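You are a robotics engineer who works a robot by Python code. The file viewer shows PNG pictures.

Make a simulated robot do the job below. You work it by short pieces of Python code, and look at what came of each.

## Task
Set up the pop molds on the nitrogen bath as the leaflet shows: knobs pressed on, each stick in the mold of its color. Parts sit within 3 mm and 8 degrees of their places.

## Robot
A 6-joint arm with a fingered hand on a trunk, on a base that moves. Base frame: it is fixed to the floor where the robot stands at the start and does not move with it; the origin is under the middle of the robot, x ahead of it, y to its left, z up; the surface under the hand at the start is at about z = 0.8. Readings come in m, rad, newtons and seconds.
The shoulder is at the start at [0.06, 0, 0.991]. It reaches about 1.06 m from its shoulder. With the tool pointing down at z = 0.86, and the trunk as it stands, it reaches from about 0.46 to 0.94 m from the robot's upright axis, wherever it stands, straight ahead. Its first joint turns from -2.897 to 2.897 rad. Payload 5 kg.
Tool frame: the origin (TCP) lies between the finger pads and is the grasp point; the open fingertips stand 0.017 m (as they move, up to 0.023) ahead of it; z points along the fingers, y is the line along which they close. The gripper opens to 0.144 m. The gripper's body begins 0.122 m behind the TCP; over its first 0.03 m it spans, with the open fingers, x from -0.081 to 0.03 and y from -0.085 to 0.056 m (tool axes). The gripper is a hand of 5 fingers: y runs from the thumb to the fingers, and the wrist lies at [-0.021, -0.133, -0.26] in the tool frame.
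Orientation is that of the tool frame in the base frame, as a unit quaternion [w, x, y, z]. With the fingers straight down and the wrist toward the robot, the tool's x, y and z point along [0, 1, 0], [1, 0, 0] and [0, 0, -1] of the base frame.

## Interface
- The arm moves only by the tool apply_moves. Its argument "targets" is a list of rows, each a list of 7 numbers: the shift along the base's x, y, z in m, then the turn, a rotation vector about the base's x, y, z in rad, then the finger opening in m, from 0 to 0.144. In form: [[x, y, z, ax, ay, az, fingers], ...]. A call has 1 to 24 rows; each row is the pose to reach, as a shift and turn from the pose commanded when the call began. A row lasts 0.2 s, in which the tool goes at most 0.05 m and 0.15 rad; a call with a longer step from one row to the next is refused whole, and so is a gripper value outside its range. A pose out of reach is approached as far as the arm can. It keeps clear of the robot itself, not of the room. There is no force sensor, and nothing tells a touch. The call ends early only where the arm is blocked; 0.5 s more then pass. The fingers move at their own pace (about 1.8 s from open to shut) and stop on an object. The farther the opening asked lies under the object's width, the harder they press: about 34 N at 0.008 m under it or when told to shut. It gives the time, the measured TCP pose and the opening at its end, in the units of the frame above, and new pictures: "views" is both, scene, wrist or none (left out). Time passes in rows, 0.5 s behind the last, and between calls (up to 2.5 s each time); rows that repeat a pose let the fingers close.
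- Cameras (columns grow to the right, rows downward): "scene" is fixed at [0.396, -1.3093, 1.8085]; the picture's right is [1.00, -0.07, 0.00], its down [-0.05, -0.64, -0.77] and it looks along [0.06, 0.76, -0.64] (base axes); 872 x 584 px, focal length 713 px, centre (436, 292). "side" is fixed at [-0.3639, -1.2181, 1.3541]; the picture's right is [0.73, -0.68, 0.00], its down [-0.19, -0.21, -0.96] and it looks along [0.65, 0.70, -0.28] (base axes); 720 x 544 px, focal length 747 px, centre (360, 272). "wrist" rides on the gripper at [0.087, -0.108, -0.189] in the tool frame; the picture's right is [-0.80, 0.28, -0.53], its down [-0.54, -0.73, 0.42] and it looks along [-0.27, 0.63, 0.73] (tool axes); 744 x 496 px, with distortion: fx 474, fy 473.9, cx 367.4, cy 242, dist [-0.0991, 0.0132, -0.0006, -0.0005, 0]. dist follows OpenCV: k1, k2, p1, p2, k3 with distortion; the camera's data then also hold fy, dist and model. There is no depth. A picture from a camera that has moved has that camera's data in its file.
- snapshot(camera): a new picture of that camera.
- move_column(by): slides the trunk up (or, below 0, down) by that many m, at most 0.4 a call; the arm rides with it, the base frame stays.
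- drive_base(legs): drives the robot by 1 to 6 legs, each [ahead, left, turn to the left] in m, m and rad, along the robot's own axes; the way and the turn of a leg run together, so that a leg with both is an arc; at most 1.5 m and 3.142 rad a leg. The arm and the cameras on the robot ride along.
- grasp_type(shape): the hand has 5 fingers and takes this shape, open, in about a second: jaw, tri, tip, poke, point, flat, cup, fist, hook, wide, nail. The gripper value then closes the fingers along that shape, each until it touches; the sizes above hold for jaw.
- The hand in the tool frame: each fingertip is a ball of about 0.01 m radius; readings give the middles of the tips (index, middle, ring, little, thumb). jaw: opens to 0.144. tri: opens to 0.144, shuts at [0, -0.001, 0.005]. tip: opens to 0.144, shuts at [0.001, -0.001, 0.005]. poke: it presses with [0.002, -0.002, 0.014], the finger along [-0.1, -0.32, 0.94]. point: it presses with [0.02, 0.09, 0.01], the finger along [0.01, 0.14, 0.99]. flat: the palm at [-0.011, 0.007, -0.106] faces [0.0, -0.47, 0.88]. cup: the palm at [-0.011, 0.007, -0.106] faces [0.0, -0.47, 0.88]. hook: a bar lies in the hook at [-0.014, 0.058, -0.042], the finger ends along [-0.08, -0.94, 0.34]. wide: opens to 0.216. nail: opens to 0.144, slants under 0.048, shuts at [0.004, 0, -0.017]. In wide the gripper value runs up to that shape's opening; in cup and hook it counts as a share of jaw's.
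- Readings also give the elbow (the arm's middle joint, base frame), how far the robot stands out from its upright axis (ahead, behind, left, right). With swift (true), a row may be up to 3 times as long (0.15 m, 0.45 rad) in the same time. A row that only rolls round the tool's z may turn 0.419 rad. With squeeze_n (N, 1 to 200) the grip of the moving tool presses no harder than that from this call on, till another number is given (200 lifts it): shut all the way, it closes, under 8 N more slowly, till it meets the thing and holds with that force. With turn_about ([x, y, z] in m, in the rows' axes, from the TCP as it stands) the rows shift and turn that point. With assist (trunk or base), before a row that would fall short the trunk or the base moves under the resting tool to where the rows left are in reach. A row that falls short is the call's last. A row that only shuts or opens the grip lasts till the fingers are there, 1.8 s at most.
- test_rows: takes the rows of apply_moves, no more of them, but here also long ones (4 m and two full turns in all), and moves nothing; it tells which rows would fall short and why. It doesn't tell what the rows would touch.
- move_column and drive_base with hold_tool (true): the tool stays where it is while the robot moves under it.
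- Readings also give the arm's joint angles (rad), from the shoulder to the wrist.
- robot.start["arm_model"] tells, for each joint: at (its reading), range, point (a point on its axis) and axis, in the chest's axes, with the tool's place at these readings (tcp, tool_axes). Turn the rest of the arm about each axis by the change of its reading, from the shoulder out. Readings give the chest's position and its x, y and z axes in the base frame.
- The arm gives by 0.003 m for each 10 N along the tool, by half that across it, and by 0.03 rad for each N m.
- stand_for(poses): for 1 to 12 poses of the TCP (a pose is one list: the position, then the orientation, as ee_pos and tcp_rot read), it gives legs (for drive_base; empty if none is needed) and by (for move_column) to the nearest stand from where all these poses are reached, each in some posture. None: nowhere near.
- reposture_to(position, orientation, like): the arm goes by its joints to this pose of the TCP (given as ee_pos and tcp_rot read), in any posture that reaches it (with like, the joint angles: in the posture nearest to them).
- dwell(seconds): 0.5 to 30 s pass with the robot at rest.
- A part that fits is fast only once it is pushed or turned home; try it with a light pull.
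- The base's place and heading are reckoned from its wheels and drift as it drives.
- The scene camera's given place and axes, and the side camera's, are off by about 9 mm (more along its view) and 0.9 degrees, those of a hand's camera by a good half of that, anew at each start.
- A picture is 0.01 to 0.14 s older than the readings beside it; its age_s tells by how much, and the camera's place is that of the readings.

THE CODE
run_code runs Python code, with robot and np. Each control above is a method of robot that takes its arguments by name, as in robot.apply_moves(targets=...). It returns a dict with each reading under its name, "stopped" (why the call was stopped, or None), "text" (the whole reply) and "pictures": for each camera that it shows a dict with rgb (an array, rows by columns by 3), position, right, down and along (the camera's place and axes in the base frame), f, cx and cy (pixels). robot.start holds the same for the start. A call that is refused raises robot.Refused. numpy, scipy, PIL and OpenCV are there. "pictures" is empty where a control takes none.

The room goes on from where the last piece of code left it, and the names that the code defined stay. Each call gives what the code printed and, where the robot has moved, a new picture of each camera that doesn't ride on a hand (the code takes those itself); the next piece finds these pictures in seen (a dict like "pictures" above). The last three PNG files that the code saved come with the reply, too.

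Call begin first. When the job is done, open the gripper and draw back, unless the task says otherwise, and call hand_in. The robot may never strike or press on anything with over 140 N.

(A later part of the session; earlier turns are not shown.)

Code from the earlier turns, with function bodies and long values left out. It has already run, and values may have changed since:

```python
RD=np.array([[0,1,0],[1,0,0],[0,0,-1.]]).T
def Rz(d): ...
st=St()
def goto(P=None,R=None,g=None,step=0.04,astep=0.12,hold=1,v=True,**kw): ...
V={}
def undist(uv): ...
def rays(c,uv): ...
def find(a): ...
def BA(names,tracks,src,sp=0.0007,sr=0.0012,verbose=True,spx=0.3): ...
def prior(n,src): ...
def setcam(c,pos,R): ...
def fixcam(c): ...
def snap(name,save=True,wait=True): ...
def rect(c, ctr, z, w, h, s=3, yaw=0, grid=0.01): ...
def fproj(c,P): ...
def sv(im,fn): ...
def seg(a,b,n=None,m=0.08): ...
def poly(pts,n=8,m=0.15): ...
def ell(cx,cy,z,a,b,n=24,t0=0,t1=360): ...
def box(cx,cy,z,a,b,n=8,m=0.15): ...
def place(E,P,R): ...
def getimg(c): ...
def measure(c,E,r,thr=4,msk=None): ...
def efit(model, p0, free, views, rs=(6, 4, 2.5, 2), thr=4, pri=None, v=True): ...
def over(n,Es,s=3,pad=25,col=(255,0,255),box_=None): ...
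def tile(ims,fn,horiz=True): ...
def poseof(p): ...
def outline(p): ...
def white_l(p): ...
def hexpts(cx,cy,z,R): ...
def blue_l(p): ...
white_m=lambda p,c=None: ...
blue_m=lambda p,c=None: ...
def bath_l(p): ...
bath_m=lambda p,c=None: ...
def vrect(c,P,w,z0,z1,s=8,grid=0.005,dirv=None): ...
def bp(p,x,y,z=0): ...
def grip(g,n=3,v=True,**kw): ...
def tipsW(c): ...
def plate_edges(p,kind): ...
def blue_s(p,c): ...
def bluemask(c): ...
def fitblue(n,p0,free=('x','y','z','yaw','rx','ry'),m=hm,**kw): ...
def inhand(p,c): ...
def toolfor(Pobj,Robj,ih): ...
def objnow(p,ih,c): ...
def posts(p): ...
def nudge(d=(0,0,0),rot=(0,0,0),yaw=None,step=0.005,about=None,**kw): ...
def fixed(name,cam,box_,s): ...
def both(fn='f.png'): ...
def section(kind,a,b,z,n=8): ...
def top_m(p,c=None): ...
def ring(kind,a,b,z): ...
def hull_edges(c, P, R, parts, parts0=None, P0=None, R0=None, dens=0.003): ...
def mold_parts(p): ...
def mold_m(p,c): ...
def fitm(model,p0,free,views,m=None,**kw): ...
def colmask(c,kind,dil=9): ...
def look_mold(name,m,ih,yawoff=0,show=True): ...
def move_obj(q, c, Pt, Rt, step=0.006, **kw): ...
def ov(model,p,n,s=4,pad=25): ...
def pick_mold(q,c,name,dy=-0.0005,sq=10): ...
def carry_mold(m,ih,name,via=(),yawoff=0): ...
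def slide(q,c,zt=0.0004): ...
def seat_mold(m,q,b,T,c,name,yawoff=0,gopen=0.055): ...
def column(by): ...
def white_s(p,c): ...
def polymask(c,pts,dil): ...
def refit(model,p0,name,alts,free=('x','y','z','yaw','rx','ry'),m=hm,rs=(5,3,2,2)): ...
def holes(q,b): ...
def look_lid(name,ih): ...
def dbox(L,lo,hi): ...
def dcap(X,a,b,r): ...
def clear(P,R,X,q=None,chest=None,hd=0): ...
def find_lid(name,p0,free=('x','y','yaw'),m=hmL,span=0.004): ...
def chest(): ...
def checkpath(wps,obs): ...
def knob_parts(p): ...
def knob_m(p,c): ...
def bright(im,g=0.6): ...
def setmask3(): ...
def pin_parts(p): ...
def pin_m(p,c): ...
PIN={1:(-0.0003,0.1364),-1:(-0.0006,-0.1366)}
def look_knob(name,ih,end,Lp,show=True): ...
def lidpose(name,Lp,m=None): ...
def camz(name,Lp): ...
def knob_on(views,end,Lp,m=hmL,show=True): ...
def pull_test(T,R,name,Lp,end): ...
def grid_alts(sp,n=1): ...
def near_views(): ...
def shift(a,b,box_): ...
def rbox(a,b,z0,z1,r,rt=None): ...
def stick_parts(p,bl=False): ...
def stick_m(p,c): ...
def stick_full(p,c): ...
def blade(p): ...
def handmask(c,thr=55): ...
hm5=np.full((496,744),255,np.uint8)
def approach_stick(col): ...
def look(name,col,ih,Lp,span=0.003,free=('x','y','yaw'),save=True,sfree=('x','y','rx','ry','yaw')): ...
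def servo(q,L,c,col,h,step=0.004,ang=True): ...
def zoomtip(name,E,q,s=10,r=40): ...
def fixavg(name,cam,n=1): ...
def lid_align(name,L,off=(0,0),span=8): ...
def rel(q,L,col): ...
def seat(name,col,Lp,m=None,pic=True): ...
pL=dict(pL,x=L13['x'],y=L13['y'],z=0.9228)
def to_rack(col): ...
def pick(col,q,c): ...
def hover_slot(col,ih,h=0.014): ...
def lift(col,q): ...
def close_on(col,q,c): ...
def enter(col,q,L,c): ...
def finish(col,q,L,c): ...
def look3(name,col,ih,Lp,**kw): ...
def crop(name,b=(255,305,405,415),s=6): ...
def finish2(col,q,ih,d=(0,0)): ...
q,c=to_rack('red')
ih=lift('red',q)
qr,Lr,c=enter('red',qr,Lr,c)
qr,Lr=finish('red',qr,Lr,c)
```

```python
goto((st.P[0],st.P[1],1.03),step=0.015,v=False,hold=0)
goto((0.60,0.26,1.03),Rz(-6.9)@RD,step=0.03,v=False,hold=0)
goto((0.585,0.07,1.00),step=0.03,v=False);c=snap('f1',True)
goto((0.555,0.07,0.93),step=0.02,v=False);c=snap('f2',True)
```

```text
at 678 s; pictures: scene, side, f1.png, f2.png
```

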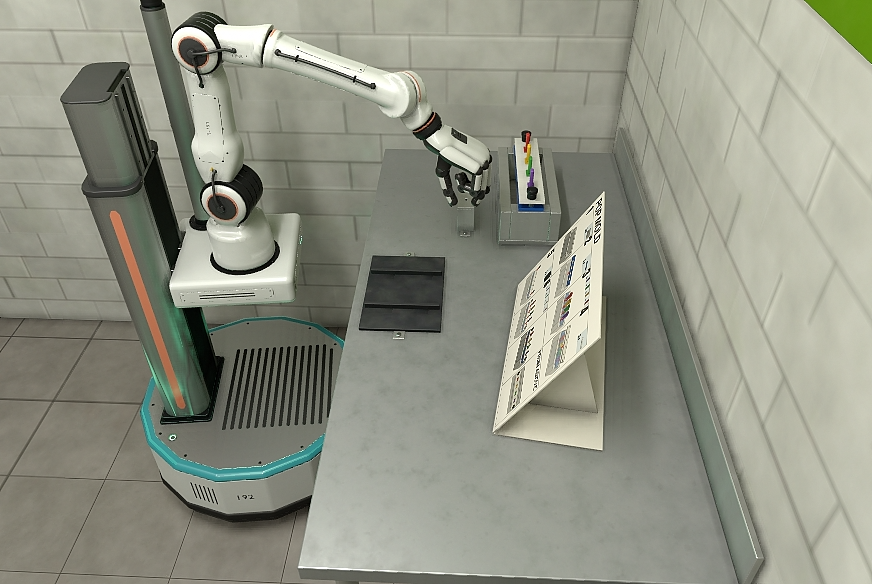

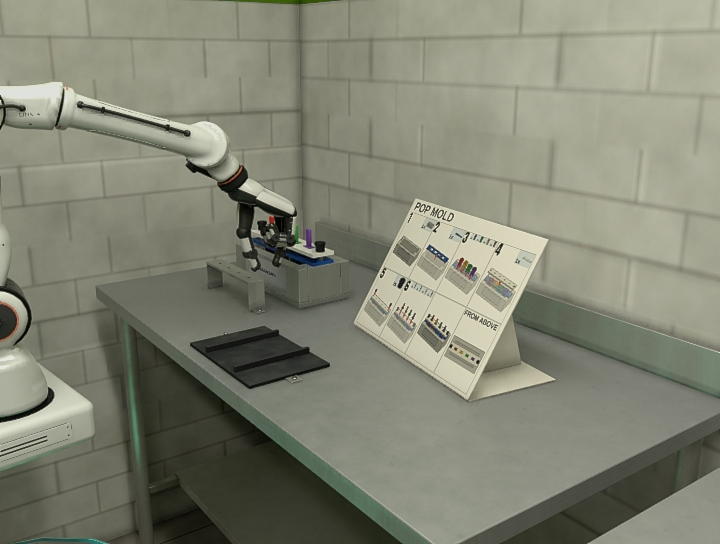

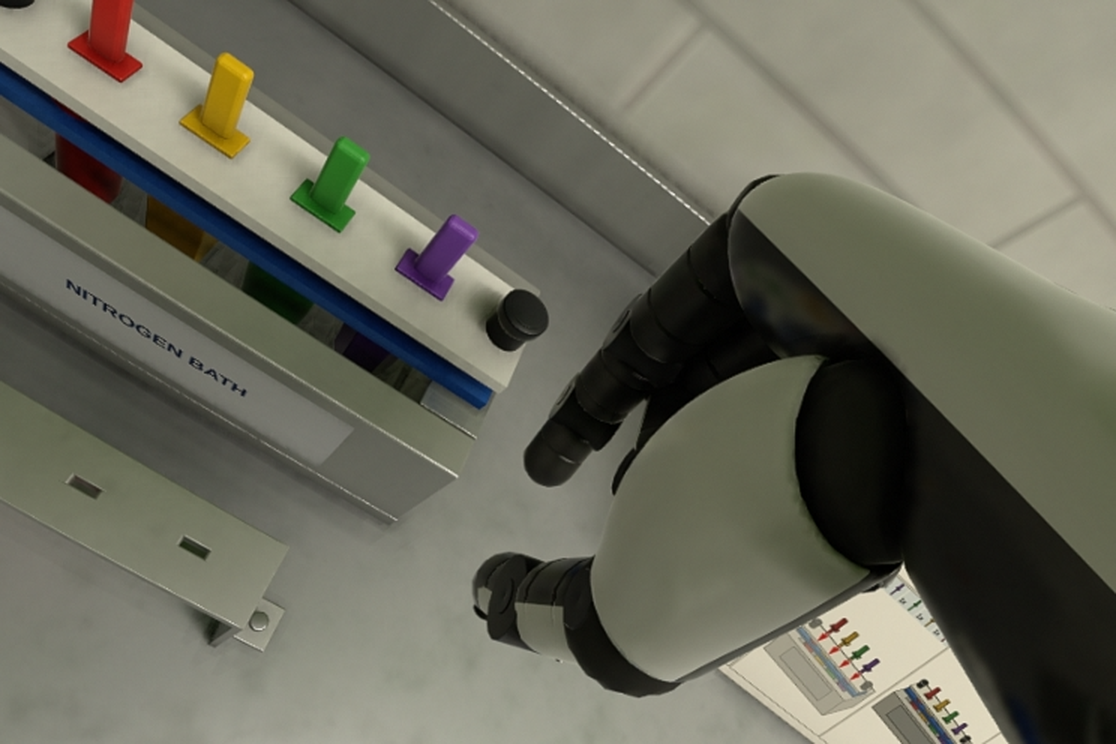

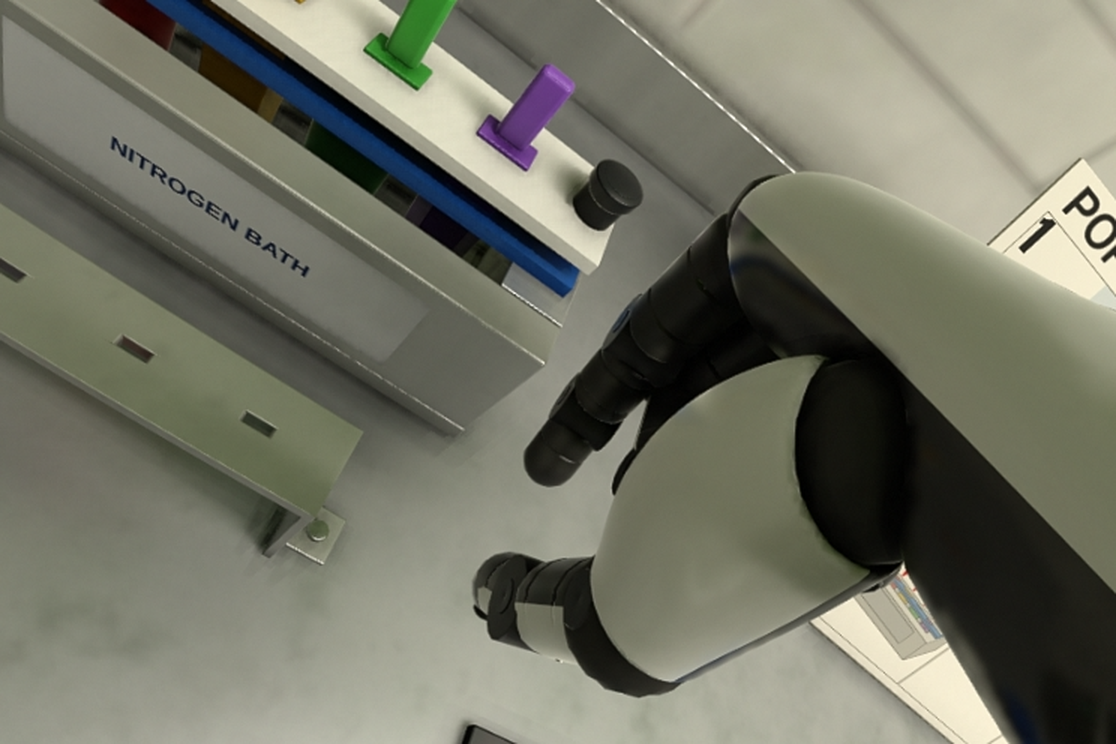

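```python
goto((0.585,0.07,1.01),step=0.03,v=False,hold=0)
goto((0.61,0.22,1.01),step=0.03,v=False);c=snap('f3',True)
goto((0.59,0.30,0.95),step=0.03,v=False);c=snap('f4',False)
kd=[(k,v['p_vis']) for k,v in V.items() if 'p_vis' in v and 'W' not in v['p_vis'] and 'ga' not in v['p_vis']][-6:]
for k in kd: print(k)
print(PIN)
```

```text
('j3', {'x': 0.6653755779859908, 'y': -0.7041893523472469, 'z': 0.8228, 'yaw': 0, 'rx': 0, 'ry': 0, 'a': 0.01283075138279975, 'b': 0.010941452554970402, 'h': 0.007821906902565536, 'H': 0.02330221921322139})
('j4', {'x': 0.6660056019223264, 'y': -0.7050260844440556, 'z': 0.8228, 'yaw': 0, 'rx': 0, 'ry': 0, 'a': 0.01283075138279975, 'b': 0.010941452554970402, 'h': 0.007821906902565536, 'H': 0.02330221921322139})
('j5', {'x': 0.6679793044348218, 'y': -0.7055814205550096, 'z': np.float64(0.8376054804008737), 'yaw': np.float64(0.0562471276603102), 'rx': 1.5172097990686302, 'ry': 2.1088922599910904, 'a': 0.01283075138279975, 'b': 0.010941452554970402, 'h': 0.007821906902565536, 'H': 0.02330221921322139})
('j7', {'x': np.float64(0.7105665967244577), 'y': np.float64(0.0695198083474568), 'z': 0.9225816814946289, 'yaw': 0, 'r': 0.003, 'h': 0.0125})
('j8', {'x': np.float64(0.7105698074759231), 'y': np.float64(0.0687142925376313), 'z': np.float64(0.964157658276046), 'yaw': np.float64(7.855297831088351), 'rx': np.float64(1.1886598756259958), 'ry': np.float64(1.9243772908266301), 'a': 0.01283075138279975, 'b': 0.010941452554970402, 'h': 0.007821906902565536, 'H': 0.02330221921322139})
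('j10', {'x': np.float64(0.7112992966734251), 'y': np.float64(0.06902161146900432), 'z': np.float64(0.9601401693002591), 'yaw': np.float64(7.850813517928126), 'rx': np.float64(1.1976124379695543), 'ry': np.float64(1.958322041953794), 'a': 0.01283075138279975, 'b': 0.010941452554970402, 'h': 0.007821906902565536, 'H': 0.02330221921322139})
{1: (-0.0003, 0.1364), -1: (-0.0007, -0.1364)}
at 684 s; pictures: scene, side, f3.png
```

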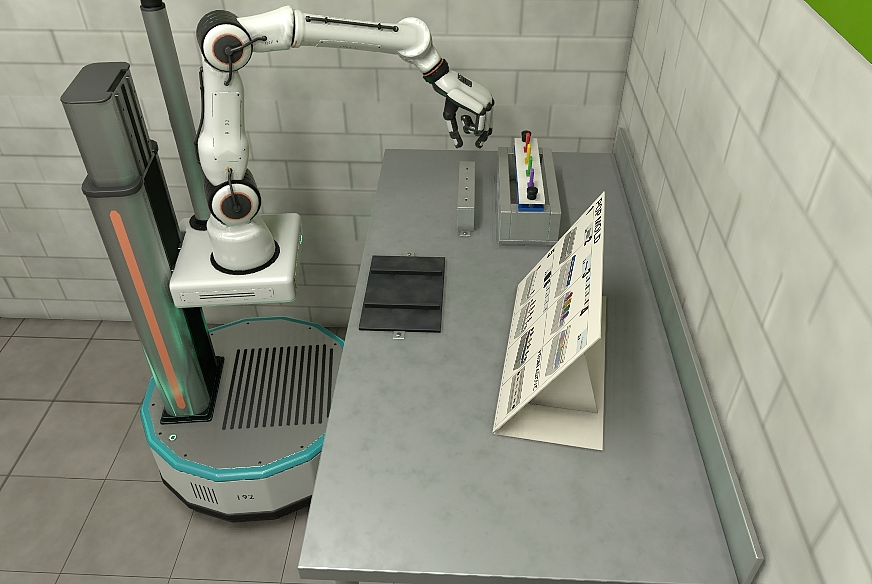

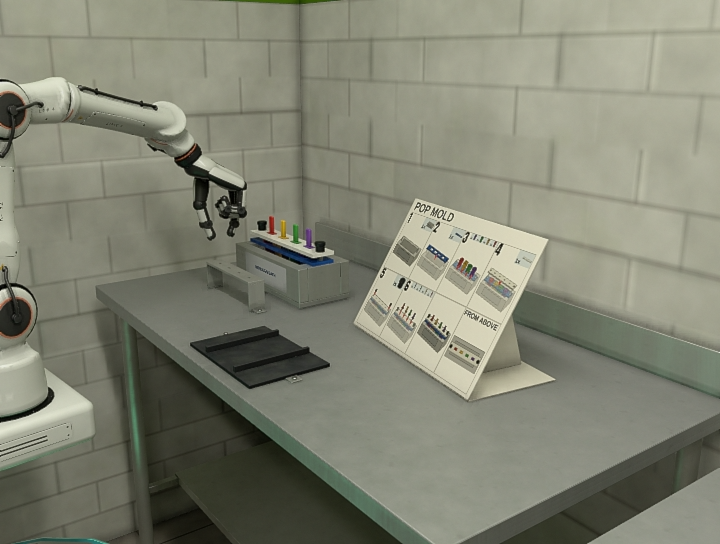

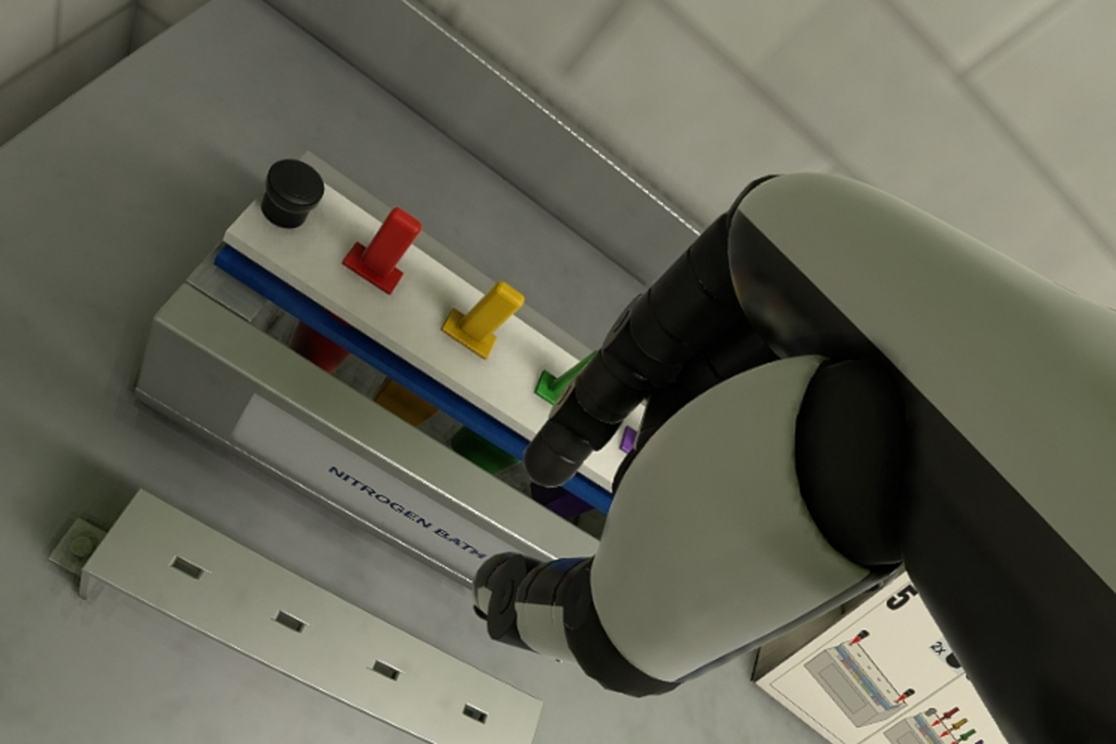

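```python
q5=dict(V['j3']['p_vis'])
def lm(n):
    m=hm5.copy()
    for k in ('purple','green','yellow','red'): m[colmask(V[n],k,7)>0]=0
    return m
ims=[]
for n,end in (('f1',-1),('f2',-1),('f3',1),('f4',1)):
    L=find_lid(n,pL,('x','y','yaw'),lm(n),0.002);T=bp(L,*PIN[end])
    k=fitm(knob_m,dict(q5,x=T[0],y=T[1],z=T[2]+0.0235,rx=0,ry=0),['z'],[n],hm5,rs=(4,3,2),v=False)
    k2=fitm(knob_m,k,['x','y','z'],[n],hm5,rs=(2,2),v=False)
    print(n,'knob top over lid %.2f mm'%((k['z']-T[2])*1000),'free',((poseof(k2)[0]-T)*1000).round(1));ims.append(bright(ov(knob_m,k,n,5,15),0.7))
tile(ims,'a.png');ims=[]
for n,col in (('f1','purple'),('f1','green'),('f3','yellow'),('f3','red')):
    print(col);ims.append(seat(n,col,pL)[2])
tile(ims,'b.png')
```

```text
score 77 {'x': 0.7251, 'y': 0.2103, 'yaw': -6.7802}
f1 knob top over lid 23.76 mm free [ 1.9 -1.2 21.5]
score 48 {'x': 0.7253, 'y': 0.2098, 'yaw': -6.7257}
f2 knob top over lid 23.55 mm free [ 2.8 -1.4 21.4]
score 53 {'x': 0.725, 'y': 0.2099, 'yaw': -6.8782}
f3 knob top over lid 23.38 mm free [ 1.8  0.5 21.4]
score 28 {'x': 0.7251, 'y': 0.2107, 'yaw': -6.8364}
f4 knob top over lid 23.36 mm free [ 1.5  0.2 22.2]
purple
score 77 {'x': 0.7251, 'y': 0.2103, 'yaw': -6.7802}
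tip [  0.   -0.7 -61. ] guard [ 0.2 -0.6  0. ] ang [ 0.3 -0.1  0.1]
tip [  1.1  -0.6 -60.7] guard [ 0.1 -0.5  0.3] ang [ 0.3 -0.1 -0.9]
green
score 77 {'x': 0.7251, 'y': 0.2103, 'yaw': -6.7802}
tip [ -0.6  -0.6 -61. ] guard [-0.5 -0.5  0. ] ang [-0.3 -0.1  0.1]
tip [  0.9  -0.7 -61.3] guard [-0.1 -0.6 -0.3] ang [-0.5 -0.2 -0.9]
yellow
score 53 {'x': 0.725, 'y': 0.2099, 'yaw': -6.8782}
tip [ -0.8   0.1 -61. ] guard [-0.7  0.2  0. ] ang [-0.2 -0.1  0.1]
tip [  0.1   0.8 -60.9] guard [-0.6  0.4  0.1] ang [ 0.2  0.4 -0.6]
red
score 53 {'x': 0.725, 'y': 0.2099, 'yaw': -6.8782}
tip [ -0.5  -0.  -61. ] guard [-0.4  0.1  0. ] ang [ 0.3 -0.1  0.1]
tip [  0.8  -0.1 -60.7] guard [-0.4  0.1  0.3] ang [ 0.3 -0.1 -1.1]
at 684 s; pictures: a.png
```

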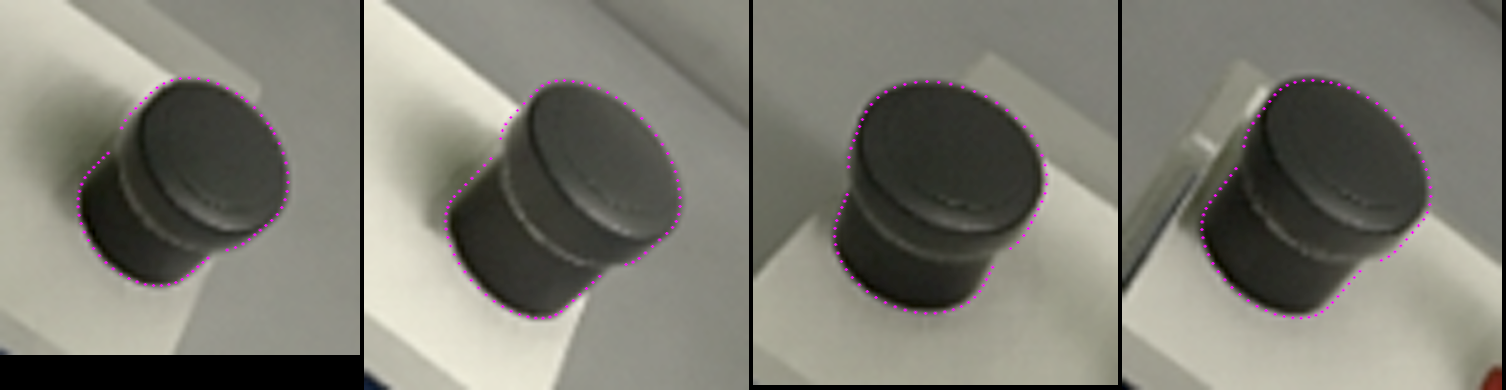

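```python
goto((0.57,0.28,1.06),step=0.03,v=False,hold=0)
goto((0.50,0.20,1.08),step=0.03,v=False)
grip(0.12,n=6,v=False);r=robot.dwell(seconds=2);print(r['ee_pos'],r['gripper_width'])
tile([fixed('sc','scene',(440,110,620,260),4),fixed('sd','side',(190,180,370,330),4)],'a.png')
```

```text
[0.4995, 0.2013, 1.0811] 0.1248
at 696 s; pictures: scene, side, a.png
```

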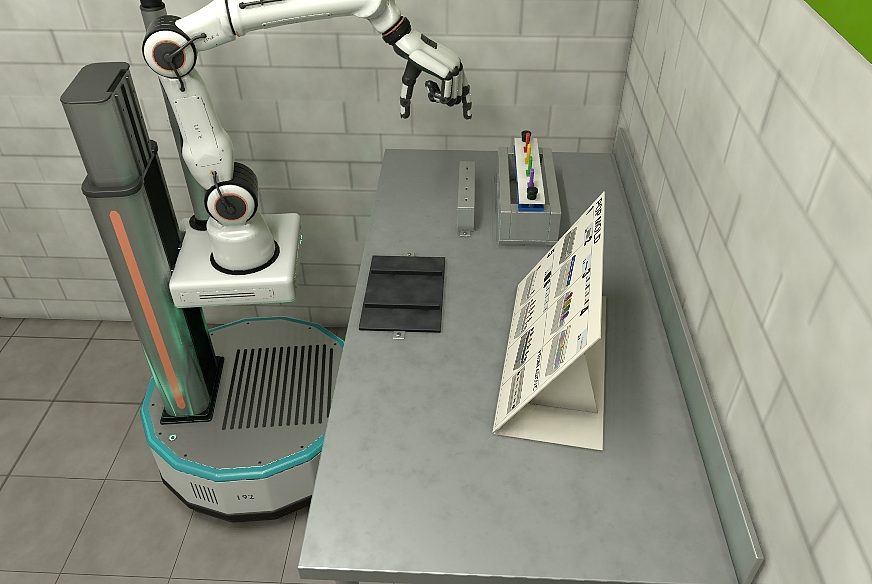

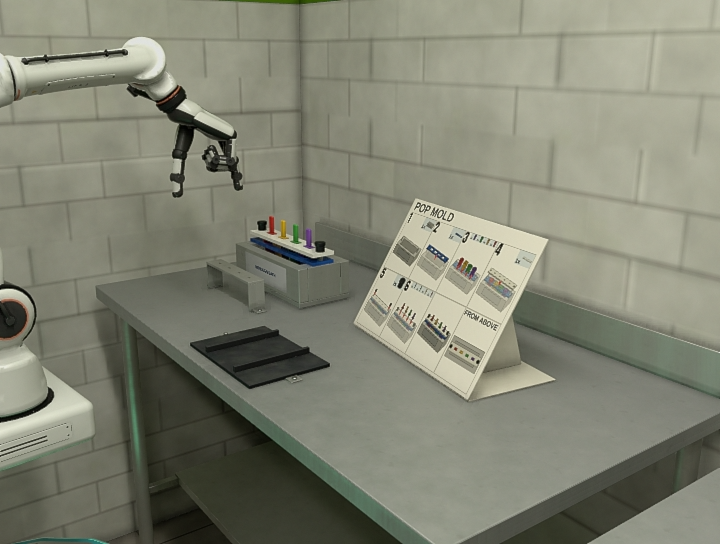

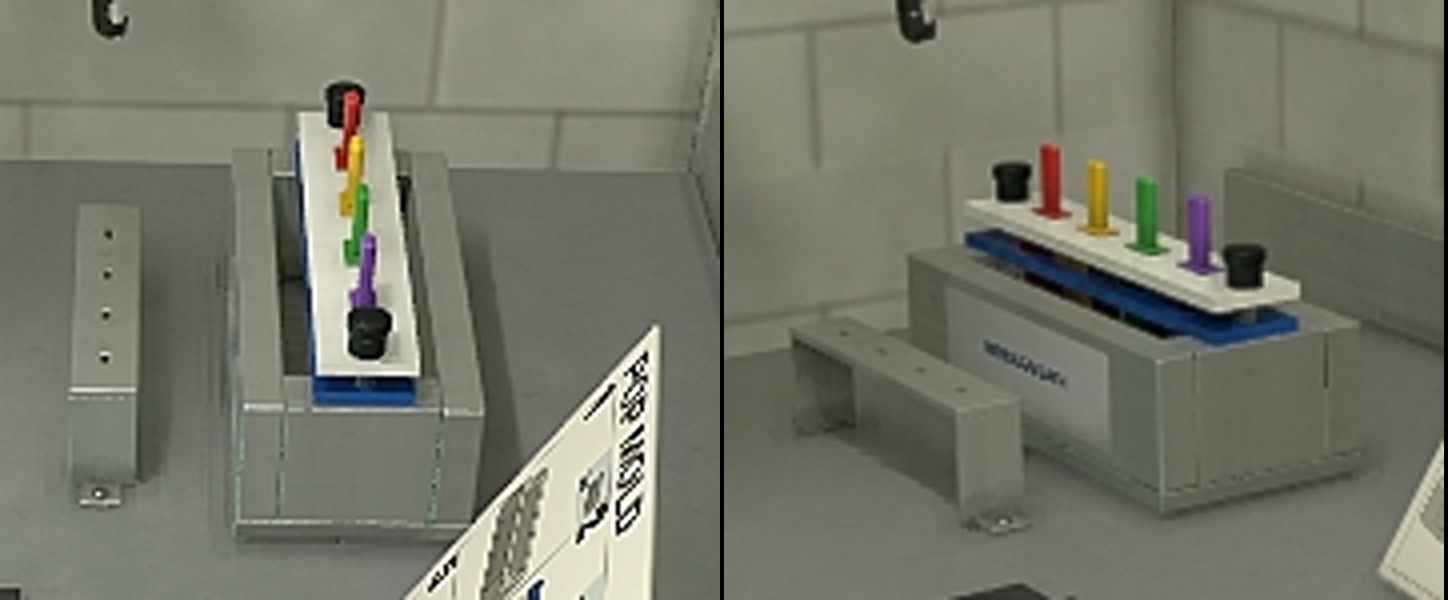

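Request:
hand_in()

```text
Handed in.
```

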